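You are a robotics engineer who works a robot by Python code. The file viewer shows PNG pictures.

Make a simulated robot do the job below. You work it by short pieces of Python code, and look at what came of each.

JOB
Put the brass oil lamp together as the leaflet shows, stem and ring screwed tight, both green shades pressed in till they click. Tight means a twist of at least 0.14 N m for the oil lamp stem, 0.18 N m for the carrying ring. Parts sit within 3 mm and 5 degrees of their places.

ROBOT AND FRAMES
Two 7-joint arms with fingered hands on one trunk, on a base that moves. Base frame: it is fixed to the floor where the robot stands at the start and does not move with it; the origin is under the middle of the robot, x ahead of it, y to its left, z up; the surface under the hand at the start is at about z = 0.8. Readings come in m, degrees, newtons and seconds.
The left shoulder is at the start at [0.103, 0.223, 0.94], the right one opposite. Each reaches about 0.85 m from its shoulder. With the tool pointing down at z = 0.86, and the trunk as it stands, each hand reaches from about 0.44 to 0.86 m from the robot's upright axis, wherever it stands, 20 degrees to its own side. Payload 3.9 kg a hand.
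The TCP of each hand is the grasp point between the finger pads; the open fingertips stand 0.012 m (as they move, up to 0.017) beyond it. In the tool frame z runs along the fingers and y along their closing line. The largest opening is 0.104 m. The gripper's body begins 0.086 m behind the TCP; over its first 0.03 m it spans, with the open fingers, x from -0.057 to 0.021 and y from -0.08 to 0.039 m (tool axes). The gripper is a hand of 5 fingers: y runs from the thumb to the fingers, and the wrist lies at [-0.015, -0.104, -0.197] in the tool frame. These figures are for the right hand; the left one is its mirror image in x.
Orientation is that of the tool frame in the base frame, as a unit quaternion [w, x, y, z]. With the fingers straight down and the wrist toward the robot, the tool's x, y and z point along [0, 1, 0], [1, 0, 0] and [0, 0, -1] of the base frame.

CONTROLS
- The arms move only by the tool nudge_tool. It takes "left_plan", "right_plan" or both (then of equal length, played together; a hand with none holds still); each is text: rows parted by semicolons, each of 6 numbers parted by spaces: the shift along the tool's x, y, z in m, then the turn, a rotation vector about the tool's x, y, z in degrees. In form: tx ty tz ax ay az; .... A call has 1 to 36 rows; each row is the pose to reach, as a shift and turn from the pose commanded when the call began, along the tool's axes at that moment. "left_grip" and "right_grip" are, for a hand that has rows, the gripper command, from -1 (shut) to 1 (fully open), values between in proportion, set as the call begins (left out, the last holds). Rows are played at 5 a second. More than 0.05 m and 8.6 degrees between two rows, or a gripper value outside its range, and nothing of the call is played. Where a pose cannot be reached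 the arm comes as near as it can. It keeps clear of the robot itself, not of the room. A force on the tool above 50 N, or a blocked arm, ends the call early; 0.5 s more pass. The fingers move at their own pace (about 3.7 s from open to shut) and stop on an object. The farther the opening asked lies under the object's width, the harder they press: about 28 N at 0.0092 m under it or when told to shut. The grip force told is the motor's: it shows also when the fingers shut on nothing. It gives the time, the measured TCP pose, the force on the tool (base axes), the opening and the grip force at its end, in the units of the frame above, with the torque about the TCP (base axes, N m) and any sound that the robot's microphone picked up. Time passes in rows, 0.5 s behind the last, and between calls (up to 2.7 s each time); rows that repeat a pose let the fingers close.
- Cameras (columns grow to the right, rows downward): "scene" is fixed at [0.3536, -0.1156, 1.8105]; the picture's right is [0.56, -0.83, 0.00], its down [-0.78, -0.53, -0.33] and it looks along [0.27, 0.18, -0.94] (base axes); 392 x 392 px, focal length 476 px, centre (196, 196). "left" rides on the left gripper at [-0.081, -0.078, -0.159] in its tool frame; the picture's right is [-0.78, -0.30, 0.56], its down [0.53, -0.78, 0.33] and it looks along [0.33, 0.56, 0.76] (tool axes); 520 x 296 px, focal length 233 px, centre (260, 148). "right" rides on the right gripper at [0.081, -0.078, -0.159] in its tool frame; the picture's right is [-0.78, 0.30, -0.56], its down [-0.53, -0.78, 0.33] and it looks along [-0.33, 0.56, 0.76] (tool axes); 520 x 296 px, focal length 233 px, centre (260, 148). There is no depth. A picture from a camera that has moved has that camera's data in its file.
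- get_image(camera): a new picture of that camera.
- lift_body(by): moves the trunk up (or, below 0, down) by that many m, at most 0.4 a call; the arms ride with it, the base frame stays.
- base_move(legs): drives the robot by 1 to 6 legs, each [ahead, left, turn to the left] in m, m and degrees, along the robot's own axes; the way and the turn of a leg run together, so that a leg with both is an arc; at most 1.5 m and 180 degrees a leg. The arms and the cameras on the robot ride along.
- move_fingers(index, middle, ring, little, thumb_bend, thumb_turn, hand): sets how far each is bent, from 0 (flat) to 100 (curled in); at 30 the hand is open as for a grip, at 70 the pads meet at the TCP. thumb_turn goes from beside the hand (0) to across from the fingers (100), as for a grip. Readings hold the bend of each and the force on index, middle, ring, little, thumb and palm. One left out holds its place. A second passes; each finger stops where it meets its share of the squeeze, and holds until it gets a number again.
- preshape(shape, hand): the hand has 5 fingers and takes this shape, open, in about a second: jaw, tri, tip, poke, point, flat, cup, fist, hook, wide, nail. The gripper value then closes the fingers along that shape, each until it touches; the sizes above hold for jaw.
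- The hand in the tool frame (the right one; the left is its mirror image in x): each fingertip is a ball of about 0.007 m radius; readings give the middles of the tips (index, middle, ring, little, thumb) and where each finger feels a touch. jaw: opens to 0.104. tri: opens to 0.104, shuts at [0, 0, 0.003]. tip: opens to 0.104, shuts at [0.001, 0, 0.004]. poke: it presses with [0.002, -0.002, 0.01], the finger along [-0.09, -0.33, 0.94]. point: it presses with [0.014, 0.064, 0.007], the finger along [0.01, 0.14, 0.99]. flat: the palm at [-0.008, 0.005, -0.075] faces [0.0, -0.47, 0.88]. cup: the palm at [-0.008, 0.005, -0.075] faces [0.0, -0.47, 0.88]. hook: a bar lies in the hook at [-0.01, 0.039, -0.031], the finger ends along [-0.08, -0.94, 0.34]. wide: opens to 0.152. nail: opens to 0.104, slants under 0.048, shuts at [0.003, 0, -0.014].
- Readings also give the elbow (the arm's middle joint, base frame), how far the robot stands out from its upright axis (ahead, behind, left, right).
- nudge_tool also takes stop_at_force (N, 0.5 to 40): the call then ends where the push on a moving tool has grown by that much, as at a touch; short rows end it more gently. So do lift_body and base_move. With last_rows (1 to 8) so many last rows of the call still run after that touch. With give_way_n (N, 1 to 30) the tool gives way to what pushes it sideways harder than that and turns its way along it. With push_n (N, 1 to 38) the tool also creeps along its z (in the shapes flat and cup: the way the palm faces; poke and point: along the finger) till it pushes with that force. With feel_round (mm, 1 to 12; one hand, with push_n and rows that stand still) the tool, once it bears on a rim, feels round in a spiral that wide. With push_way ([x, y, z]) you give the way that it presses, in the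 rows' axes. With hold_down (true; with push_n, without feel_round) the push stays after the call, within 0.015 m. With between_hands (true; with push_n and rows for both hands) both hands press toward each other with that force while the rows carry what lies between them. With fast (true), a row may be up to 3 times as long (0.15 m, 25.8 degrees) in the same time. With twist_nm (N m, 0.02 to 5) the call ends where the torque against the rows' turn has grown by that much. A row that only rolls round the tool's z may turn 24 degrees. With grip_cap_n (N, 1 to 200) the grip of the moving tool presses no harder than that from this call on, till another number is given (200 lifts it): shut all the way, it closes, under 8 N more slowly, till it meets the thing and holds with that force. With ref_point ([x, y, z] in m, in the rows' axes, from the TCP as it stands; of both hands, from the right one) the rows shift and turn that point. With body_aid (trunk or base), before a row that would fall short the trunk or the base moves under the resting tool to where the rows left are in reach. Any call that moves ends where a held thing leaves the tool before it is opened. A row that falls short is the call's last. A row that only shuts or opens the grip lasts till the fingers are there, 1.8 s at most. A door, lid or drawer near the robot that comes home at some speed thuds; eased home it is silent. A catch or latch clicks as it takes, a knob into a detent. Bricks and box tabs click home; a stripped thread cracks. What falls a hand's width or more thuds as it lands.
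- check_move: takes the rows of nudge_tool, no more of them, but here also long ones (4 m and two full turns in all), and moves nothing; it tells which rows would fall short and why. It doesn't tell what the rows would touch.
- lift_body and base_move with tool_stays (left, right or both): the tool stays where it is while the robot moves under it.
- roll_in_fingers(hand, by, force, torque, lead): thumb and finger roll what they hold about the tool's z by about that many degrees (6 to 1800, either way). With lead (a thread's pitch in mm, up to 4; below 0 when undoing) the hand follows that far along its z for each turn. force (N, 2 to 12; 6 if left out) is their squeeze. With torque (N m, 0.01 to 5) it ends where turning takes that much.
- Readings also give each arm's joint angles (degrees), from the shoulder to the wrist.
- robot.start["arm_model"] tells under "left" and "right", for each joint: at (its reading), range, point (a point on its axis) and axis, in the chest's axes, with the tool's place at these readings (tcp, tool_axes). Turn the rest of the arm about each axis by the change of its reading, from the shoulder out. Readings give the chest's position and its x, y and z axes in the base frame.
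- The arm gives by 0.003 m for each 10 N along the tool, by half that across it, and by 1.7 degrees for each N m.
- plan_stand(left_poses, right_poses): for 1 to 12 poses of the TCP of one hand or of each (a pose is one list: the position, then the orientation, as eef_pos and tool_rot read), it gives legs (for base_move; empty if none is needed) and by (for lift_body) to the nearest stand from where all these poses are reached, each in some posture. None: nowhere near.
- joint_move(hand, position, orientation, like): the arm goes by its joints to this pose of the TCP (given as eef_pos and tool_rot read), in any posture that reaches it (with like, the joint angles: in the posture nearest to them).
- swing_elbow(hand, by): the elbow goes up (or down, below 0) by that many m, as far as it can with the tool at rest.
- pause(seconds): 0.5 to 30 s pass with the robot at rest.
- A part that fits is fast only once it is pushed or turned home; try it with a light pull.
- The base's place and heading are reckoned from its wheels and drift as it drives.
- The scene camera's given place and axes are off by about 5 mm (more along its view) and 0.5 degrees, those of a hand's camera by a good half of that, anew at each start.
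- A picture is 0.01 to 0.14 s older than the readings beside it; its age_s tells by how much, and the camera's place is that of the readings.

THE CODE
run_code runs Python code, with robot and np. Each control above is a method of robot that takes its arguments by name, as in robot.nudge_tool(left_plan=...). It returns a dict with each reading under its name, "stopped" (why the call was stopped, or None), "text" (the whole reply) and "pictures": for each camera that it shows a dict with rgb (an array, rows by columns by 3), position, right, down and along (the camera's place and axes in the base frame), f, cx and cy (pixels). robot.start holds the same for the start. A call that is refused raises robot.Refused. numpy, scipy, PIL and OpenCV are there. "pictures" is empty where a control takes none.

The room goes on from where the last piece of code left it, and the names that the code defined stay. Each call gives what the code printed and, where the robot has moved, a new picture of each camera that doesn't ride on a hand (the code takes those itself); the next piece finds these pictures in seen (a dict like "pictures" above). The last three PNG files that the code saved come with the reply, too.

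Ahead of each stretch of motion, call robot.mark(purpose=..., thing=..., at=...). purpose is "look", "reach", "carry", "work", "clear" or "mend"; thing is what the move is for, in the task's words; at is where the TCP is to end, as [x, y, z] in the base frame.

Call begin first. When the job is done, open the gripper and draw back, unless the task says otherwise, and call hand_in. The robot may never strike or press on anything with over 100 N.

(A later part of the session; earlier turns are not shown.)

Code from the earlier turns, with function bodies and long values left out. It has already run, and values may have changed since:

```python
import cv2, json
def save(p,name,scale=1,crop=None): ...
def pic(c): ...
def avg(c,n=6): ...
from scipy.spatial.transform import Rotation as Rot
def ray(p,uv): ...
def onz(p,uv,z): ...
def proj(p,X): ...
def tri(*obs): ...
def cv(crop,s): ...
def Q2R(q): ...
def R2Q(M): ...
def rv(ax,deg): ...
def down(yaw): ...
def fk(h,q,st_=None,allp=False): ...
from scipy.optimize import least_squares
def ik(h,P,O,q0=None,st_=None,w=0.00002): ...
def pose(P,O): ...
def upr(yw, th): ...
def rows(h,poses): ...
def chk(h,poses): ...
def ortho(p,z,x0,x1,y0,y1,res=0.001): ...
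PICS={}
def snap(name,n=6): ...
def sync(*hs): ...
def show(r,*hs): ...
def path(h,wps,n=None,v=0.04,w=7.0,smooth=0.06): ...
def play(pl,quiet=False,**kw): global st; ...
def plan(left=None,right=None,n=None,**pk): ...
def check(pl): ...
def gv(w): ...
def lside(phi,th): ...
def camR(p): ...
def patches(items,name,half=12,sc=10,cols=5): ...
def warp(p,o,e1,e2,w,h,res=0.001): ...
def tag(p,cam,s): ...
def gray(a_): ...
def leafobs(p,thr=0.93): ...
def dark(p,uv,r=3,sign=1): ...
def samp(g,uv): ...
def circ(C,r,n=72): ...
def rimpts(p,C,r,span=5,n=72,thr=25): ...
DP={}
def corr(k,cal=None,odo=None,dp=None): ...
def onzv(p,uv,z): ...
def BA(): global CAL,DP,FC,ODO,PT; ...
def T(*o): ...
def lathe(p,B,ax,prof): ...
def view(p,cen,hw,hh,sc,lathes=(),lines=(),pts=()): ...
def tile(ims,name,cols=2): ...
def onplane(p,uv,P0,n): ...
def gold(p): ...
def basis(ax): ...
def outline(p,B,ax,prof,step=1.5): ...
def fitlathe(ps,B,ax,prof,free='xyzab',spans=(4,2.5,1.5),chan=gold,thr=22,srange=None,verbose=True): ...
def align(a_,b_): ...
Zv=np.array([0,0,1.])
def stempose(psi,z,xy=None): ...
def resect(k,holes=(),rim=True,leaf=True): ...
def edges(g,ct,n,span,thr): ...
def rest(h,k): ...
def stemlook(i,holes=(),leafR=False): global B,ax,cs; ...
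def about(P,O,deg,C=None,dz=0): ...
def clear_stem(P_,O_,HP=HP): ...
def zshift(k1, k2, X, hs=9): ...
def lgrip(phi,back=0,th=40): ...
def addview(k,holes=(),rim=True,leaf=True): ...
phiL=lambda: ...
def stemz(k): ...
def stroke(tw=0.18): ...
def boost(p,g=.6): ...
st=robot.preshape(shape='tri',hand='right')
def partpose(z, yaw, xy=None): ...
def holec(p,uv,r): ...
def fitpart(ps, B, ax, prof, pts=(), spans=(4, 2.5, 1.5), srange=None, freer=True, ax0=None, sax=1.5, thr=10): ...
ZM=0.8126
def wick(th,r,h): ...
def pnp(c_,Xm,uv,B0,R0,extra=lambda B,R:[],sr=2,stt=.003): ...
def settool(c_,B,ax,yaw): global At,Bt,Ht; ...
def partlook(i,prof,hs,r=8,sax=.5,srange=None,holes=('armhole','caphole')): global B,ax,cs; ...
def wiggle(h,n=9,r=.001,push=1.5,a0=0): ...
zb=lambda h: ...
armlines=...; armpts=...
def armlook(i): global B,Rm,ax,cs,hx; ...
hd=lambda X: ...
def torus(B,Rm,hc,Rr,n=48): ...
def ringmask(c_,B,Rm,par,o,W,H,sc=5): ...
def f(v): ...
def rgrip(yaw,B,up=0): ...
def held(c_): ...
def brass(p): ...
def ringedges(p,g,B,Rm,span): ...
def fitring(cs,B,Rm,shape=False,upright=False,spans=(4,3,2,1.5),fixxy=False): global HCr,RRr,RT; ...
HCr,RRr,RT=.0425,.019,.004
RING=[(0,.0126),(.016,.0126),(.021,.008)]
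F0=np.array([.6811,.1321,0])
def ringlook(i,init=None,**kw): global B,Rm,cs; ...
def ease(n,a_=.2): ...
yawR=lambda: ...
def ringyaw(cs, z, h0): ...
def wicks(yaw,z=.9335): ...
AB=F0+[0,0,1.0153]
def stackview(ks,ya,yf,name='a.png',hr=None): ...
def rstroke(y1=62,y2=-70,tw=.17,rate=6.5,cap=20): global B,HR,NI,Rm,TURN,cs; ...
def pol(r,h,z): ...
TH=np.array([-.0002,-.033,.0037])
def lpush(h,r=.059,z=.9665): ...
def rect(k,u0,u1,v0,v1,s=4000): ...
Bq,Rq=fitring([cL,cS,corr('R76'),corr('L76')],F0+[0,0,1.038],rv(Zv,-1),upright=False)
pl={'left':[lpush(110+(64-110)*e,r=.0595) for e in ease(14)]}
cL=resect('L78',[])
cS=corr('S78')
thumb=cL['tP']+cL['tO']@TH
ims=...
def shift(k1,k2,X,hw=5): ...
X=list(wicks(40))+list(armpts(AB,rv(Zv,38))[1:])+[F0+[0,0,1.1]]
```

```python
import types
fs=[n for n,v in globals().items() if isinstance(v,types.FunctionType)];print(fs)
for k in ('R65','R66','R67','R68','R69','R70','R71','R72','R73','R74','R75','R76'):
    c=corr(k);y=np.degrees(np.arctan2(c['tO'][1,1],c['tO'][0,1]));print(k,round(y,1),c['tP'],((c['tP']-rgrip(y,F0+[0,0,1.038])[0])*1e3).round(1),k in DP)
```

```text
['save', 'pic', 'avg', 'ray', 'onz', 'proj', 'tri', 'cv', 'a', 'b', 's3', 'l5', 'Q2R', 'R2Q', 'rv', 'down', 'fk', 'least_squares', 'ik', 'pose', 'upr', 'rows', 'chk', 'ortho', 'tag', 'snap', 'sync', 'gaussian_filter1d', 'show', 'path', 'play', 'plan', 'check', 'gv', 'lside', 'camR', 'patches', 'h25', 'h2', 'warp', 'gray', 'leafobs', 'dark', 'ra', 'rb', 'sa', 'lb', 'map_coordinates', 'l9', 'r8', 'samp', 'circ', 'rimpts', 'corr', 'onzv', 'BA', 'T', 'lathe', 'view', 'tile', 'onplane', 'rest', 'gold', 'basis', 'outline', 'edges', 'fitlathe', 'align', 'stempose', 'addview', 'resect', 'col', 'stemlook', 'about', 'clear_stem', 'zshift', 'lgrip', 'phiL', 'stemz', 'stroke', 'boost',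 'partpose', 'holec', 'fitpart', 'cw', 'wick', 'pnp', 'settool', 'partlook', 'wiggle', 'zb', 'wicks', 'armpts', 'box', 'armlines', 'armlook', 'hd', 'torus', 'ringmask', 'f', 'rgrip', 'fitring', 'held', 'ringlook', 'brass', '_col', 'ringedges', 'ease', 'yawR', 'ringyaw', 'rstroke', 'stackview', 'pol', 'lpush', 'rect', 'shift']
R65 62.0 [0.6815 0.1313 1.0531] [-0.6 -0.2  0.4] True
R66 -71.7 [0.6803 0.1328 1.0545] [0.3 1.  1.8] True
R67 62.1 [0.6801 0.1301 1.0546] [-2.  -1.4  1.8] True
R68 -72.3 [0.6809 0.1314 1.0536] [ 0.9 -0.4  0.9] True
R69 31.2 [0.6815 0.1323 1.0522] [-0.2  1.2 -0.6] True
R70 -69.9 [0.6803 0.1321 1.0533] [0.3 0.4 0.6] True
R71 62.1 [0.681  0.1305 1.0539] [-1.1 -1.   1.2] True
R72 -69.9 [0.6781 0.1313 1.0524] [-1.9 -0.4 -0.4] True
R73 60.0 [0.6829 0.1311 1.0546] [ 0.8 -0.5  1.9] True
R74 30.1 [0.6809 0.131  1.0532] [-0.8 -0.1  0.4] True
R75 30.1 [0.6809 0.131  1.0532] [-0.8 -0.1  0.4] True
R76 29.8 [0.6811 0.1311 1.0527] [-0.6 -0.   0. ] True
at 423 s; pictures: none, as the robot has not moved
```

```python
rest('right','R77');rest('left','L78')
BZ=F0+[-.0003,.0005,1.038]
Pg,Og=rgrip(17,BZ)
pl=plan(right=[(np.array([.50,.038,1.03]),down(15.5)),(np.array([.60,.09,1.14]),down(17)@rv([0,1,0],10)),(Pg+[0,0,.092],Og),(Pg+[0,0,.068],Og)],left=[lpush(97,r=.0612,z=.966)],smooth=0.04)
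print(chk('right',[(Pg,Og)]+[rgrip(y,BZ) for y in (30,45,60,75)]))
if check(pl):
    robot.mark(purpose='mend',thing='carrying ring',at=list(Pg))
    play(pl,right_grip=gv(.058))
    snap('L79');snap('R79');cL=resect('L79',[]);cR=resect('R79',[]);print((cR['tP']-Pg)*1e3,hd(cL['tP']+cL['tO']@TH))
    save(PICS['L79'],'a.png',2);save(PICS['R79'],'b.png',2)
```

```text
every row is in reach
right fingertips at the last pose, as now bent (base frame): [[0.68, 0.167, 1.051], [0.697, 0.162, 1.046], [0.719, 0.115, 1.097], [0.731, 0.11, 1.1], [0.671, 0.099, 1.049]]
12 rows: every row is in reach
t 426.2 stopped: None
  >> left joints allow a turn about the tool's z of: [70.0, -30.0]
  >> right joints allow a turn about the tool's z of: [80.0, -80.0]
  left pos [0.7038, 0.2068, 0.9649] F [-1.6, 0.0, 0.6] T [-0.01, 0.03, -0.02] w 0.049 g 0.1 ff [0.1, 0.0, 0.1, 0.1, 0.8, 0.0] bend [50.0, 51.0, 95.0, 96.0, 50.0, 100.0] q [79.5, 33.4, -88.4, 78.1, 15.8, 0.8, 145.4]
    left_touch [None, None, None, None, [-0.0019, -0.0257, 0.007]]
    left joints allow a turn about the tool's z of [70.0, -30.0]
  right pos [0.6807, 0.1315, 1.1199] F [0.5, 0.6, -0.8] T [0.0, 0.01, -0.02] w 0.0574 g 0.0 ff [0.0, 0.0, 0.1, 0.1, 0.0, 0.0] bend [48.0, 48.0, 95.0, 96.0, 48.0, 100.0] q [117.9, 27.6, -94.0, 73.7, 94.8, -63.2, 48.2]
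    right joints allow a turn about the tool's z of [80.0, -80.0]
   off left [-0.0004  0.0009 -0.0017] [-0.17 -0.4  -0.58]
   off right [-0.0004 -0.     -0.0008] [0.18 0.04 0.05]
L79 14 10  resect L79 [ 1.07  0.74  1.18  0.03 -0.05  0.  ] mad 0.18
R79 8 51  resect R79 [ 0.32  0.22  0.33  0.05 -0.   -0.01] mad 0.28
[-0.3078  0.4549 69.4433] 96.44530864197738
at 426 s; pictures: scene, a.png, b.png
```

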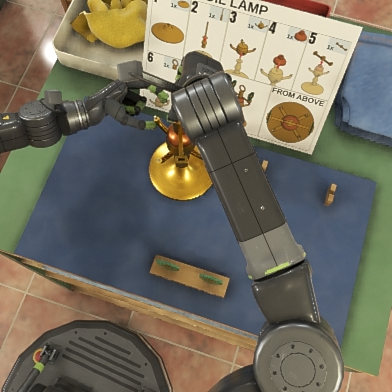

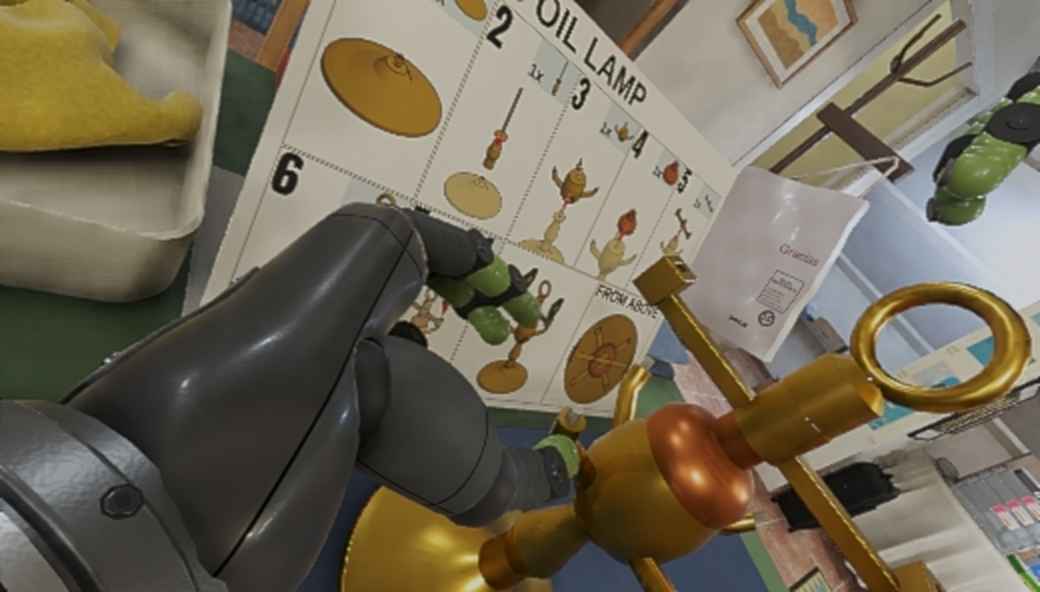

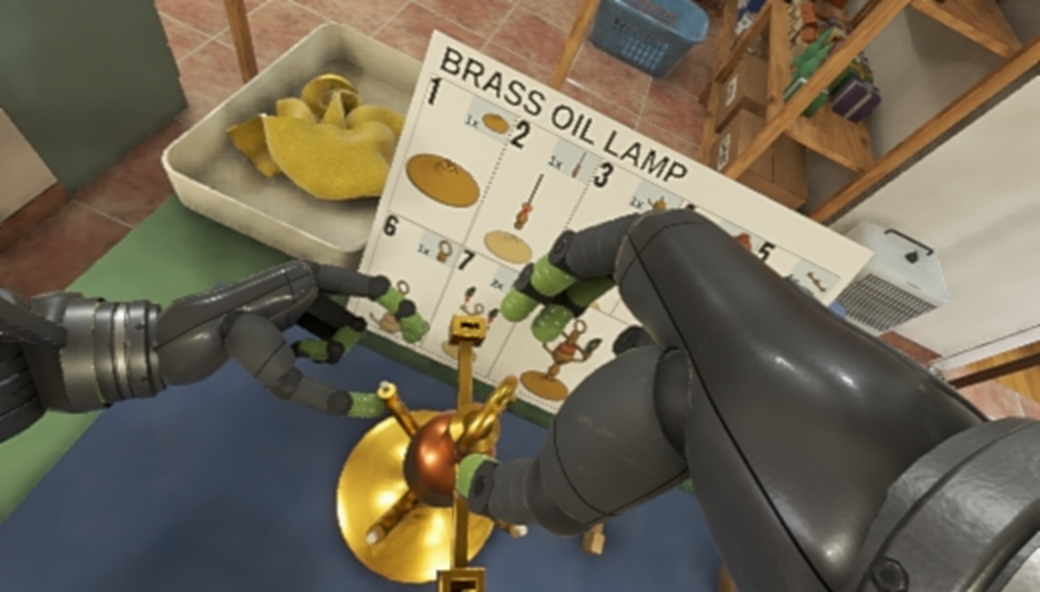

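```python
rest('right','R79')
Pg,Og=rgrip(22,BZ)
play({'right':[rgrip(17+5*e,BZ,up=.069*(1-e)) for e in ease(6)]})
if not st['stopped'] and max(st['right_finger forces'])<1.5:
    snap('R80');c_=resect('R80',[]);rest('right','R80');print((c_['tP']-Pg)*1e3)
    play({'right':[(Pg,Og)]*7},right_grip=-1,grip_cap_n=200)
    snap('L81');snap('R81');cL=resect('L81',[]);cR=resect('R81',[]);print((cR['tP']-Pg)*1e3)
    save(PICS['L81'],'a.png',2);save(PICS['R81'],'b.png',2)
```

```text
t 428.0 stopped: None
  >> right joints allow a turn about the tool's z of: [90.0, -80.0]
  right pos [0.6829, 0.1287, 1.0493] F [0.5, -0.2, 0.1] T [0.01, 0.01, 0.02] w 0.0574 g 0.0 ff [0.0, 0.0, 0.0, 0.1, 0.0, 0.0] bend [48.0, 48.0, 95.0, 96.0, 48.0, 100.0] q [111.2, 30.3, -95.5, 77.7, 92.6, -56.3, 44.7]
    right joints allow a turn about the tool's z of [90.0, -80.0]
   off right [ 0.0017 -0.0028 -0.0034] [ 0.11  0.14 -0.36]
R80 12 46  resect R80 [-0.73 -0.32  0.76  0.    0.03  0.04] mad 0.34
[ 1.8172 -2.2006 -0.6782]
t 430.6 stopped: None
  >> right joints allow a turn about the tool's z of: [90.0, -80.0]
  right pos [0.6796, 0.134, 1.0515] F [1.7, 2.1, 0.1] T [0.0, -0.09, -0.06] w 0.0149 g 19.6 ff [10.2, 9.0, 0.0, 0.0, 18.0, 0.0] bend [65.0, 64.0, 100.0, 100.0, 61.0, 100.0] q [111.4, 30.0, -95.6, 78.1, 92.3, -56.4, 45.6]
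    right_mean force [0.16, 0.53, 0.16]
    right_touch [[0.0068, 0.009, 0.0037], [-0.0065, 0.0108, 0.0042], None, None, [-0.0003, -0.0121, 0.0016]]
    right joints allow a turn about the tool's z of [90.0, -80.0]
   off right [-0.0016  0.0025 -0.0012] [ 0.04  0.08 -0.53]
L81 13 10  resect L81 [ 0.87  0.85  1.25  0.03 -0.04  0.  ] mad 0.21
R81 12 51  resect R81 [ 0.59 -0.22  0.89  0.02  0.05  0.13] mad 0.32
[-0.6782  1.7041  0.3784]
at 431 s; pictures: scene, a.png, b.png
```

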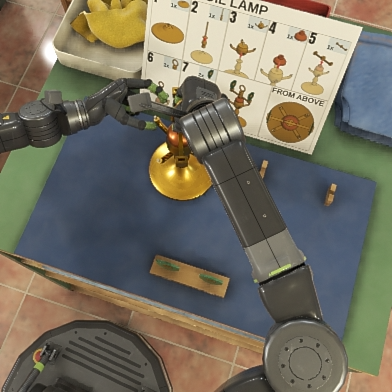

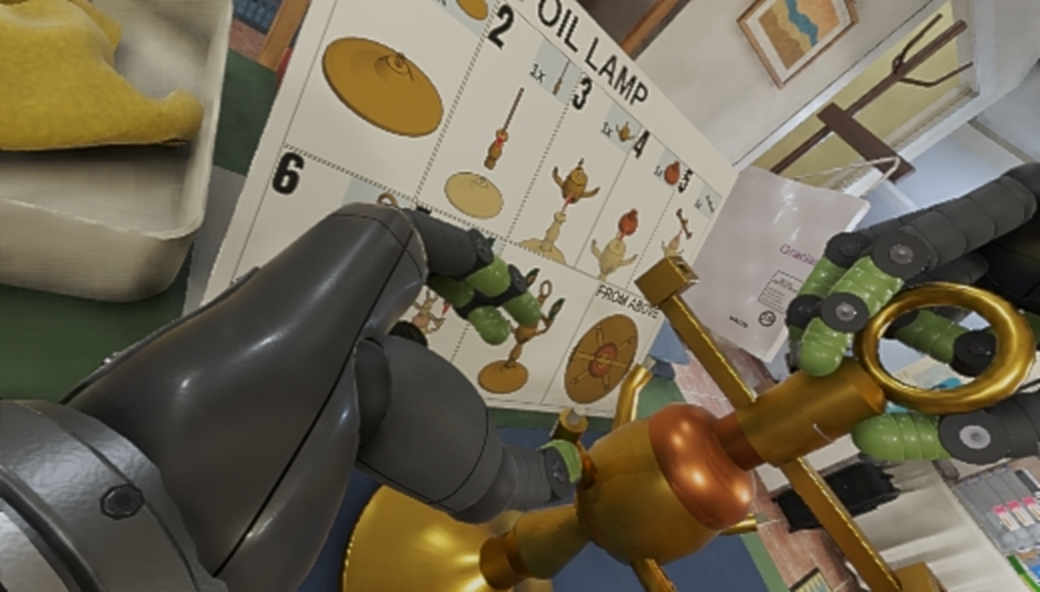

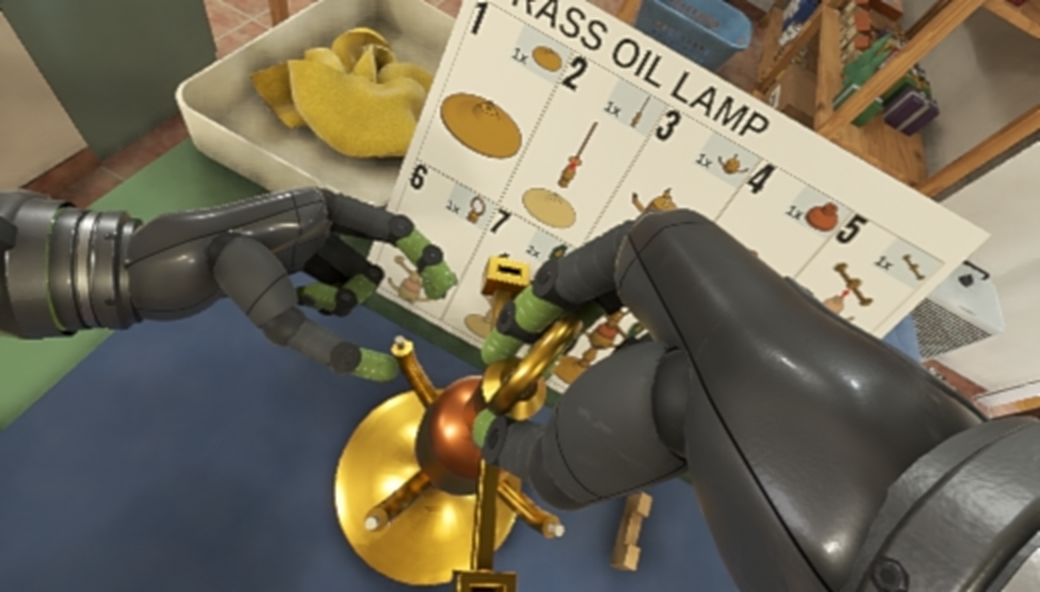

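```python
play({'right':[(Pg,Og)]+[rgrip(22+58*e,BZ+np.array([0,-.0006,.0002])*e) for e in ease(13)]},twist_nm=.5)
show(st,'left')
snap('L82');snap('R82');cL=resect('L82',[]);cR=resect('R82',[])
B2,R2=fitring([cL,cR],F0+[0,0,1.038],rv(Zv,ringyaw([cL,cR],1.038,45)),upright=True)
stackview(['L82','R82'],37.5,39.5,'a.png',np.degrees(np.arctan2(R2[1,0],R2[0,0])))
```

```text
t 433.8 stopped: None
  >> right joints allow a turn about the tool's z of: [120.0, 0.0]
  right pos [0.68, 0.1294, 1.0528] F [-5.0, -7.2, 1.3] T [0.1, 0.01, -0.2] w 0.0138 g 28.1 ff [2.9, 15.8, 10.3, 0.0, 27.0, 0.0] bend [72.0, 65.0, 100.0, 100.0, 63.0, 100.0] q [104.1, 2.3, -75.3, 11.1, 117.8, -94.6, -48.7]
    right_touch [[0.0025, 0.0015, -0.0017], [-0.0129, 0.0109, 0.0036], [-0.0233, 0.005, -0.0402], None, [-0.0004, -0.0111, -0.0008]]
    right joints allow a turn about the tool's z of [120.0, 0.0]
   off right [-0.0019 -0.0024 -0.0001] [ 0.46  0.22 -0.41]
t 433.8 stopped: None
  >> right joints allow a turn about the tool's z of: [120.0, 0.0]
  left pos [0.7045, 0.2046, 0.9654] F [0.3, -0.5, -0.3] T [0.03, -0.02, 0.01] w 0.0501 g 0.0 ff [0.1, 0.1, 0.0, 0.1, 0.0, 0.0] bend [50.0, 51.0, 95.0, 96.0, 52.0, 100.0] q [79.3, 33.2, -88.4, 77.8, 15.7, 0.9, 145.4]
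L82 13 0  resect L82 [ 1.94  0.3   0.58  0.02 -0.05  0.01] mad 0.18
R82 1 6  resect R82 [ 0.41  0.25  0.49 -0.01 -0.04  0.09] mad 0.68
ring [0.6817 0.1331 1.0379] [0. 0. 1.] heading 76.7 [46, 15] mad 0.27 shape [0.0425 0.019  0.004 ] [ 0.28 -0.35]
at 434 s; pictures: scene, a.png
```

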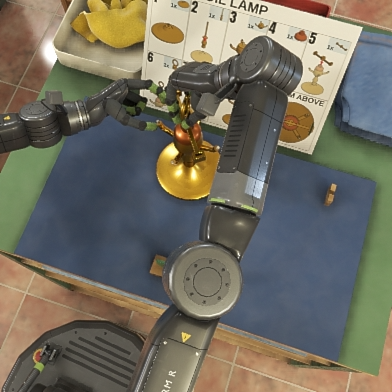

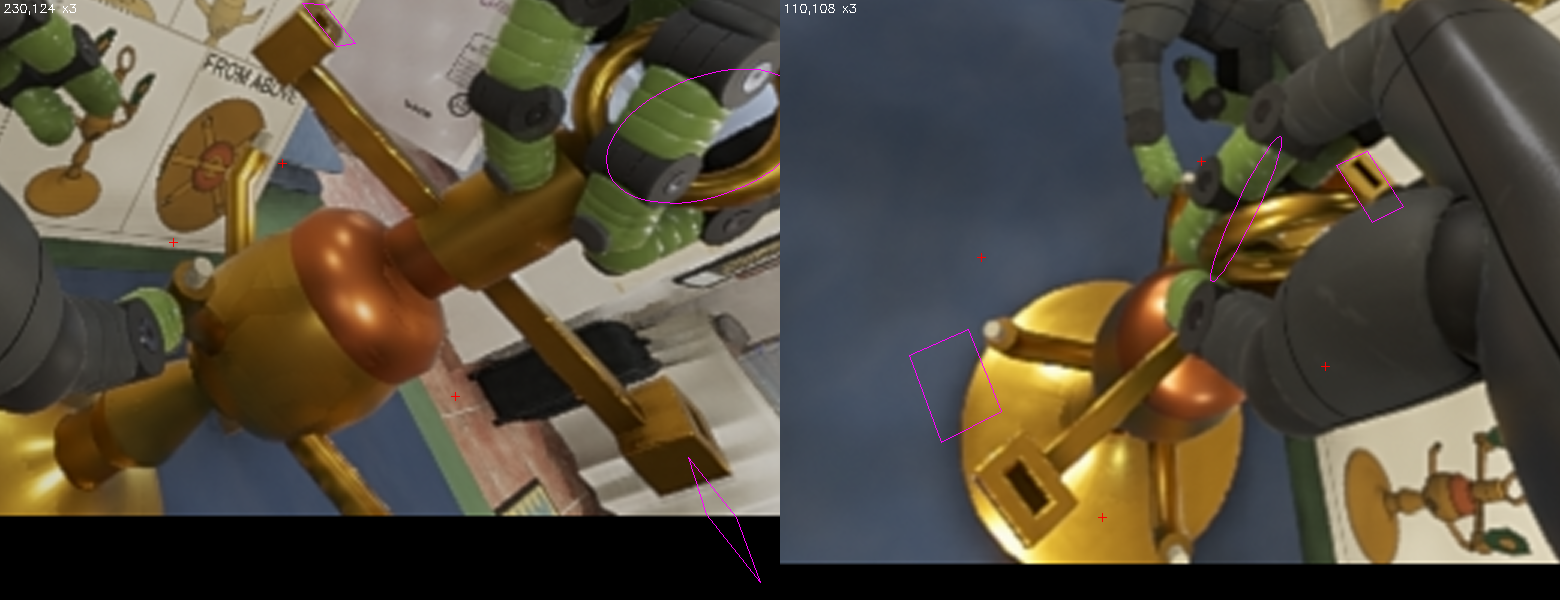

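```python
print(st['text'])
snap('S82')
tile([view(corr(k),F0+[0,0,.95],60,60,6,lines=[circ(F0+[0,0,FC[2]],FC[3])]) for k in ('S78','S82')],'a.png')
save(PICS['L82'],'b.png',3);save(PICS['R82'],'c.png',3)
```

```text
t: 433.8
left_eef_pos: [0.7045, 0.2046, 0.9654]
left_tool_rot: [0.506, 0.467, 0.619, -0.377]
left_contact_force: [0.3, -0.5, -0.3]
left_torque: [0.03, -0.02, 0.01]
left_gripper_width: 0.0501
left_grasp_force: 0.0
left_shape: tri
left_bend: [50.0, 51.0, 95.0, 96.0, 52.0, 100.0]
left_finger forces: [0.1, 0.1, 0.0, 0.1, 0.0, 0.0]
left_fingertips: [[-0.0091, 0.0321, 0.0039], [0.009, 0.032, 0.0041], [0.0249, -0.0069, -0.0553], [0.0359, -0.0083, -0.0624], [0.0003, -0.0329, 0.0031]]
left_joint angles: [79.3, 33.2, -88.4, 77.8, 15.7, 0.9, 145.4]
left_elbow: [0.2957, 0.5194, 1.0441]
right_eef_pos: [0.68, 0.1294, 1.0528]
right_tool_rot: [-0.158, 0.089, 0.983, 0.018]
right_contact_force: [-5.0, -7.2, 1.3]
right_torque: [0.1, 0.01, -0.2]
right_gripper_width: 0.0138
right_grasp_force: 28.1
right_shape: tri
right_bend: [72.0, 65.0, 100.0, 100.0, 63.0, 100.0]
right_finger forces: [2.9, 15.8, 10.3, 0.0, 27.0, 0.0]
right_fingertips: [[0.0071, 0.0019, 0.0009], [-0.0138, 0.0153, 0.0031], [-0.0244, -0.0043, -0.0659], [-0.0369, -0.0064, -0.0705], [0.0024, -0.0134, 0.0026]]
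right_touch: [[0.0025, 0.0015, -0.0017], [-0.0129, 0.0109, 0.0036], [-0.0233, 0.005, -0.0402], -, [-0.0004, -0.0111, -0.0008]]
right_joint angles: [104.1, 2.3, -75.3, 11.1, 117.8, -94.6, -48.7]
right_elbow: [0.4455, -0.0641, 1.1809]
right joints allow a turn about the tool's z of: [120.0, 0.0]
trunk travel left (down, up): [-0.239, 0.152]
robot x, y, heading: [0.0576, 0.0877, 10.2]
stands out: [0.721, 0.398, 0.453, 0.284]
chest position: [0.0536, 0.0844, 1.1233]
chest axes: [[0.9809, 0.1742, -0.0861], [-0.1748, 0.9846, 0.0008], [0.0849, 0.0143, 0.9963]]
at 434 s; pictures: a.png, b.png, c.png
```

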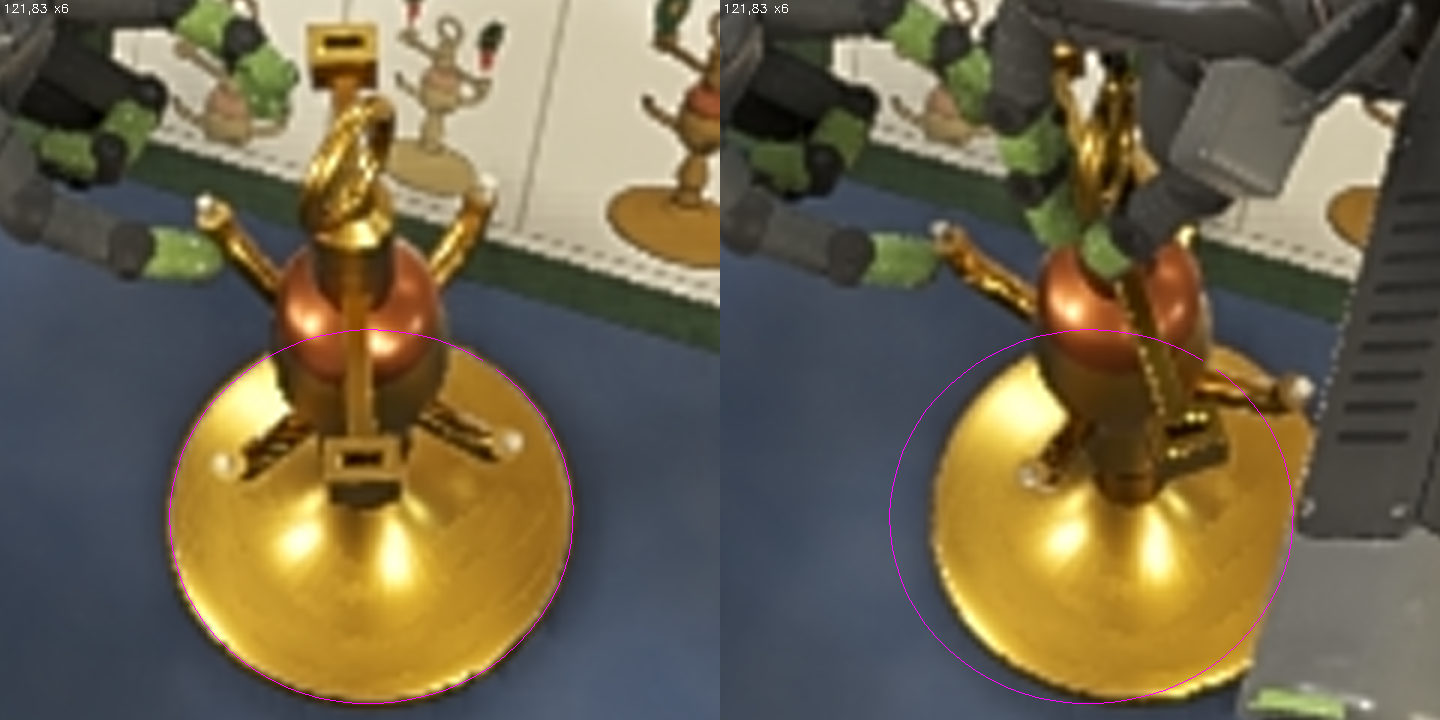

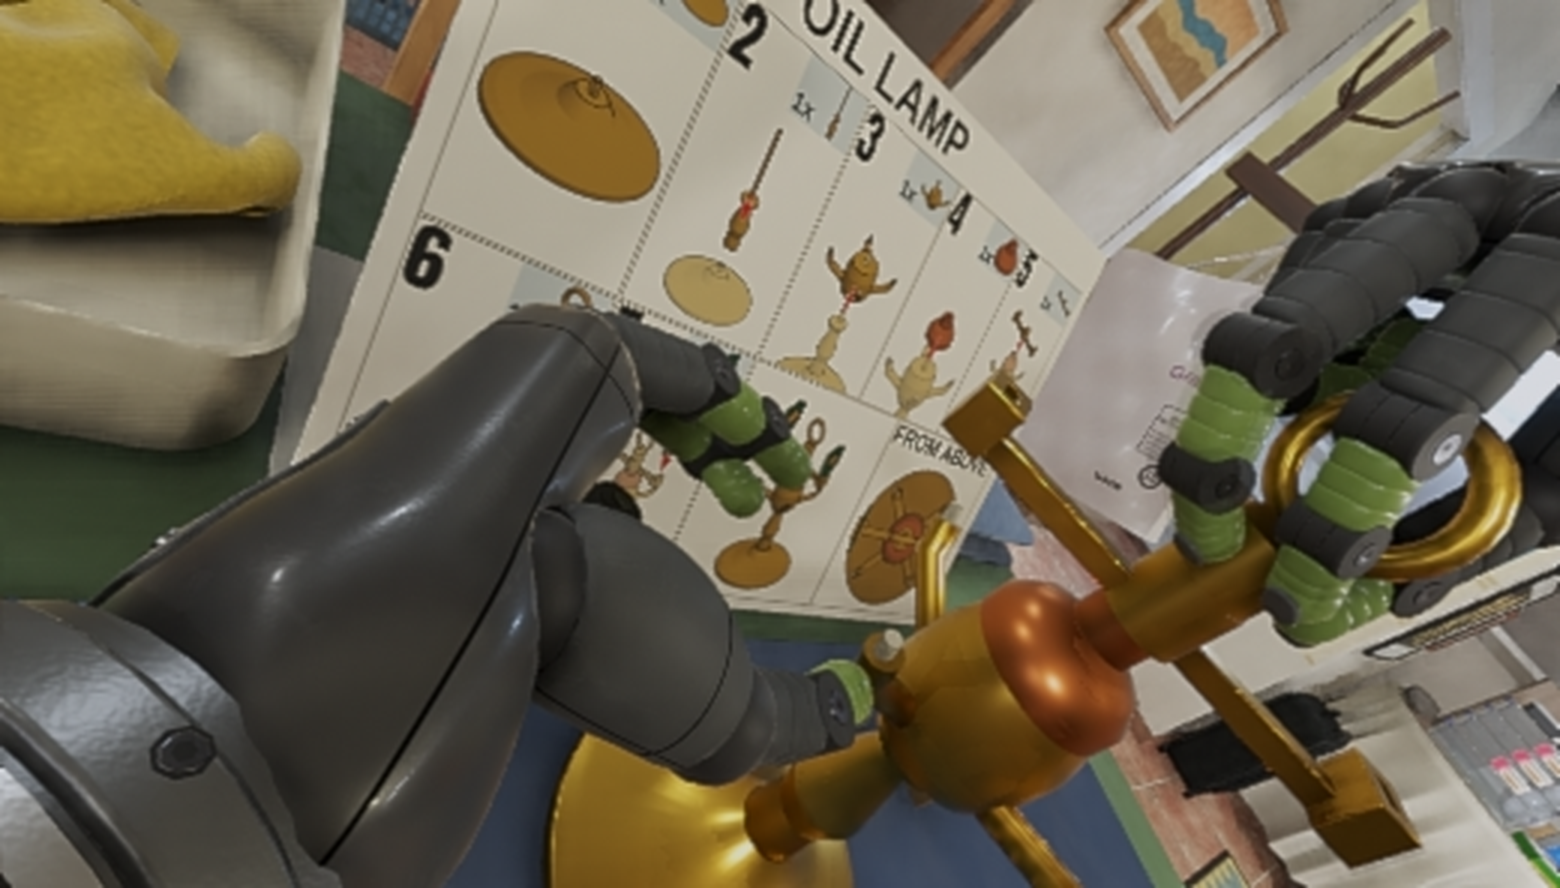

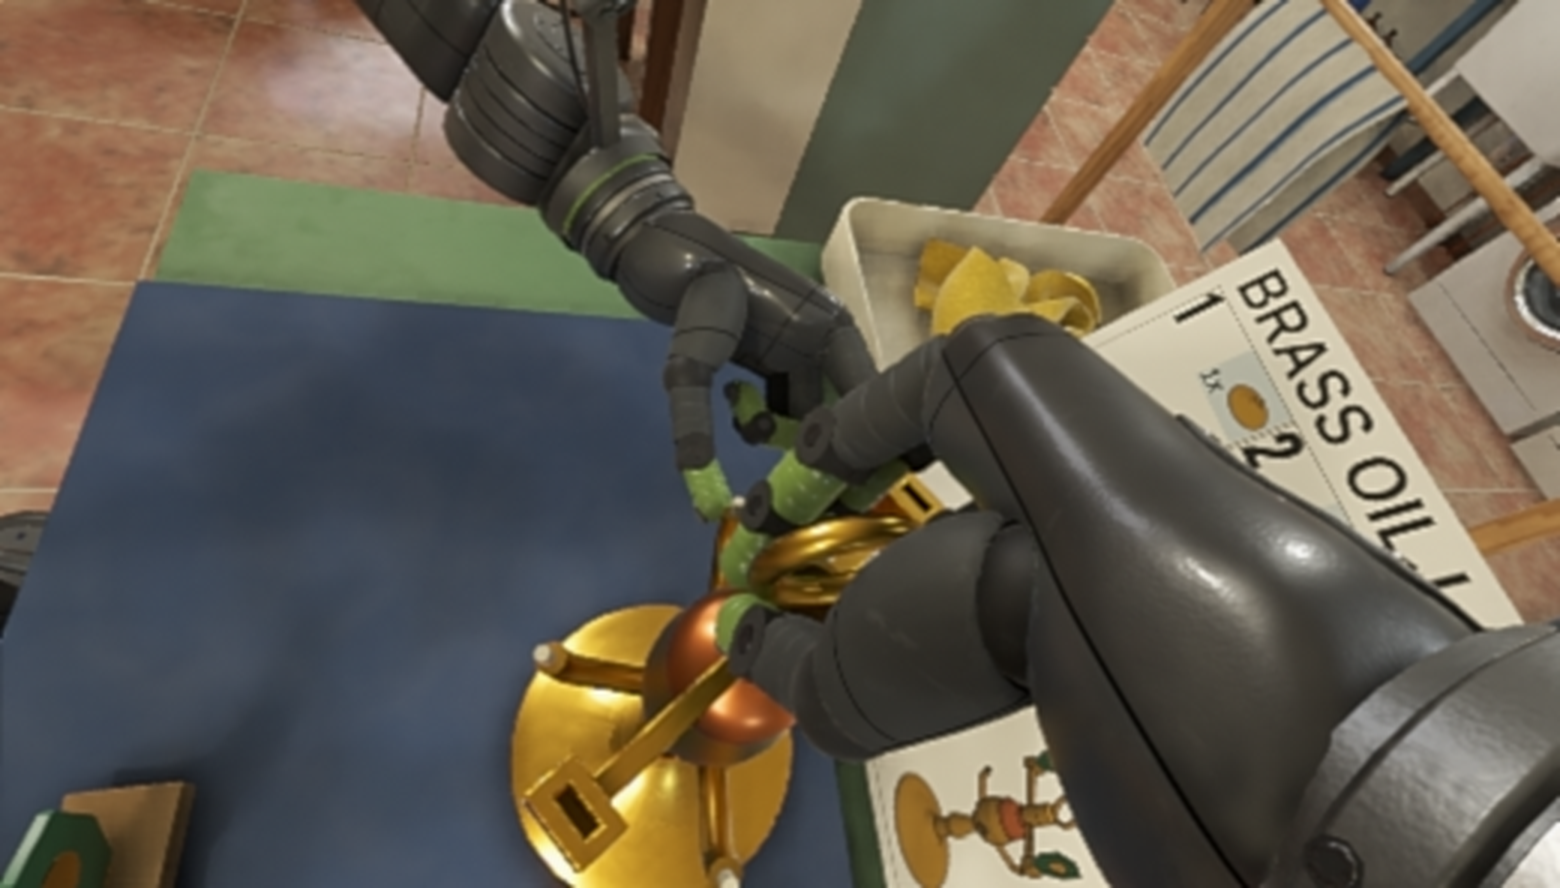

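```python
print(FC,AB)
cL=resect('L82',[],rim=False);cR=resect('R82',[],rim=False);cS=corr('S82')
tile([view(cS,[185,135],40,40,10),view(cR,[240,225],80,70,5),view(cL,[385,200],130,95,3)],'a.png',2)
```

```text
[0.6811 0.1321 0.8192 0.0751] [0.6811 0.1321 1.0153]
L82 14 0  resect L82 [ 1.9   0.31  0.54  0.01 -0.05  0.02] mad 0.18
R82 1 6  resect R82 [ 0.45  0.57  0.36  0.02 -0.04  0.03] mad 0.34
at 434 s; pictures: a.png
```

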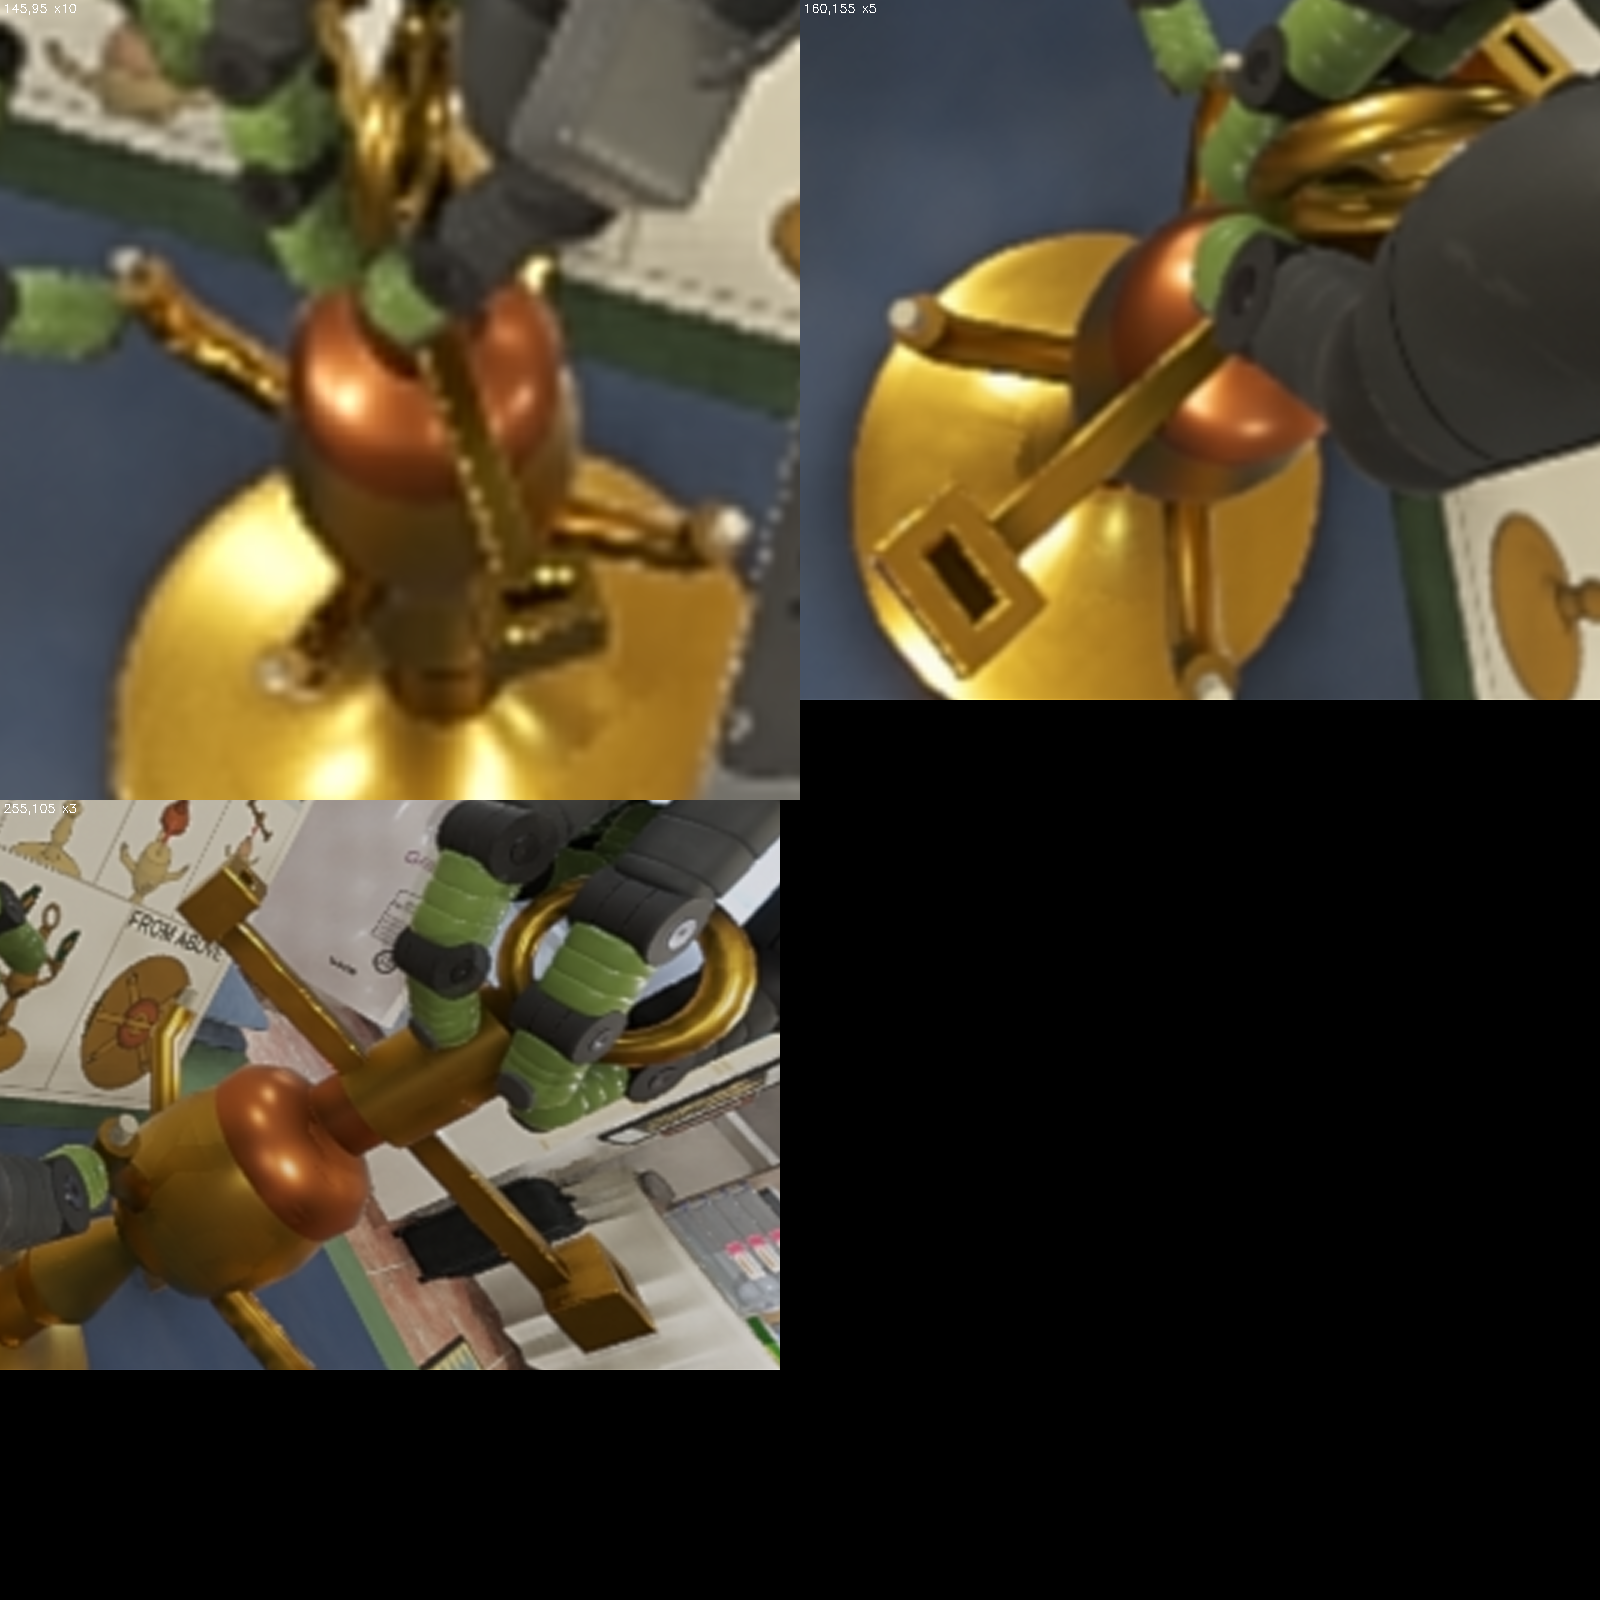

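```python
def lampm(df=2.):
    m={'w%d'%(i+1):rv(Zv,df+45+90*i)@[.0649,0,.9809-ZM] for i in range(4)}
    m['near']=np.array([-.0702,0,1.0334-ZM]);m['far']=np.array([.0702,0,1.0334-ZM]);return m
def fitlamp(obs,cams,B0,h0,tilt=True):
    v=np.r_[B0,0,0,h0,2.]
    RM=lambda v:Rot.from_rotvec(np.radians([v[3],v[4],0])).as_matrix()@rv(Zv,v[5])
    for span in (4,2.5):
        C=v[:3]+RM(v)@[0,0,FC[2]-ZM];rp=[(c,rimpts(c,C,FC[3],span=span)) for c in cams]
        def f(v):
            R_=RM(v);m=lampm(v[6]);r=[(proj(c,v[:3]+R_@m[n])-uv)/.4 for c,n,uv in obs];C=v[:3]+R_@[0,0,FC[2]-ZM]
            for c,u in rp:
                if len(u): r.append((np.linalg.norm(np.array([onplane(c,x,C,R_[:,2]) for x in u])-C,axis=1)-FC[3])/.0012)
            if not tilt: r.append([v[3]*100,v[4]*100,(v[2]-ZM)*1e4])
            return np.concatenate(r)
        s=least_squares(f,v,loss='soft_l1',x_scale=[.001]*3+[.3]*4);v=s.x
    print('lamp',v[:3],'tilt',v[3:5].round(2),'arm %.1f font %.1f'%(v[5],v[5]+v[6]),'rim',[len(u) for c,u in rp],'res',(s.fun[:2*len(obs)]*.4).round(1));return v[:3],RM(v),v
px=lambda o,s,*p:np.array(o)+np.array(p)/s
obs=[(cS,n,px((145,95),10,*p)) for n,p in dict(w1=(125,262),w2=(275,676),w3=(731,525)).items()]+[(cR,n,px((160,155),5,*p)) for n,p in dict(w1=(430,64),w2=(107,316),w3=(413,690),near=(162,580),far=(732,54)).items()]+[(cL,n,px((255,105),3,*p)) for n,p in dict(w1=(125,328),w4=(188,195),far=(248,81)).items()]
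LB,LR,v=fitlamp(obs,[cS,cR,cL],F0+[.009,-.011,ZM],55)
Br=LB+LR@[0,0,1.038-ZM];print('ring base',Br)
B2,R2=fitring([cL,cS,cR],Br,LR@rv(Zv,35-v[5]),upright=True)
tile([view(c,u,hw,hh,s,lathes=[(B2,R2[:,2],RING)],lines=[torus(B2,R2,HCr,RRr),LB+circ([0,0,FC[2]-ZM],FC[3])@LR.T]+armlines(LB+LR@[0,0,AB[2]-ZM],LR)[1::2]) for c,u,hw,hh,s in ((cS,[185,135],60,60,6),(cR,[240,225],80,70,5),(cL,[385,200],130,95,3))],'a.png',2)
```

```text
lamp [0.6904 0.1195 0.8135] tilt [-1.36  0.36] arm 51.8 font 52.5 rim [46, 41, 8] res [ 0.3 -0.  -0.2 -0.5  0.3  0.1 -0.2  0.1 -1.   0.4  0.2  2.6 -0.3 -0.1 -1.5 -0.1 -0.  -0.5  0.6 -1.  -1.3 -1. ]
ring base [0.6918 0.1248 1.0389]
ring [0.6924 0.1243 1.0397] [0.0089 0.0229 0.9997] heading 28.5 [50, 69, 9] mad 0.40 shape [0.0425 0.019  0.004 ] [0.08 0.36]
at 434 s; pictures: a.png
```

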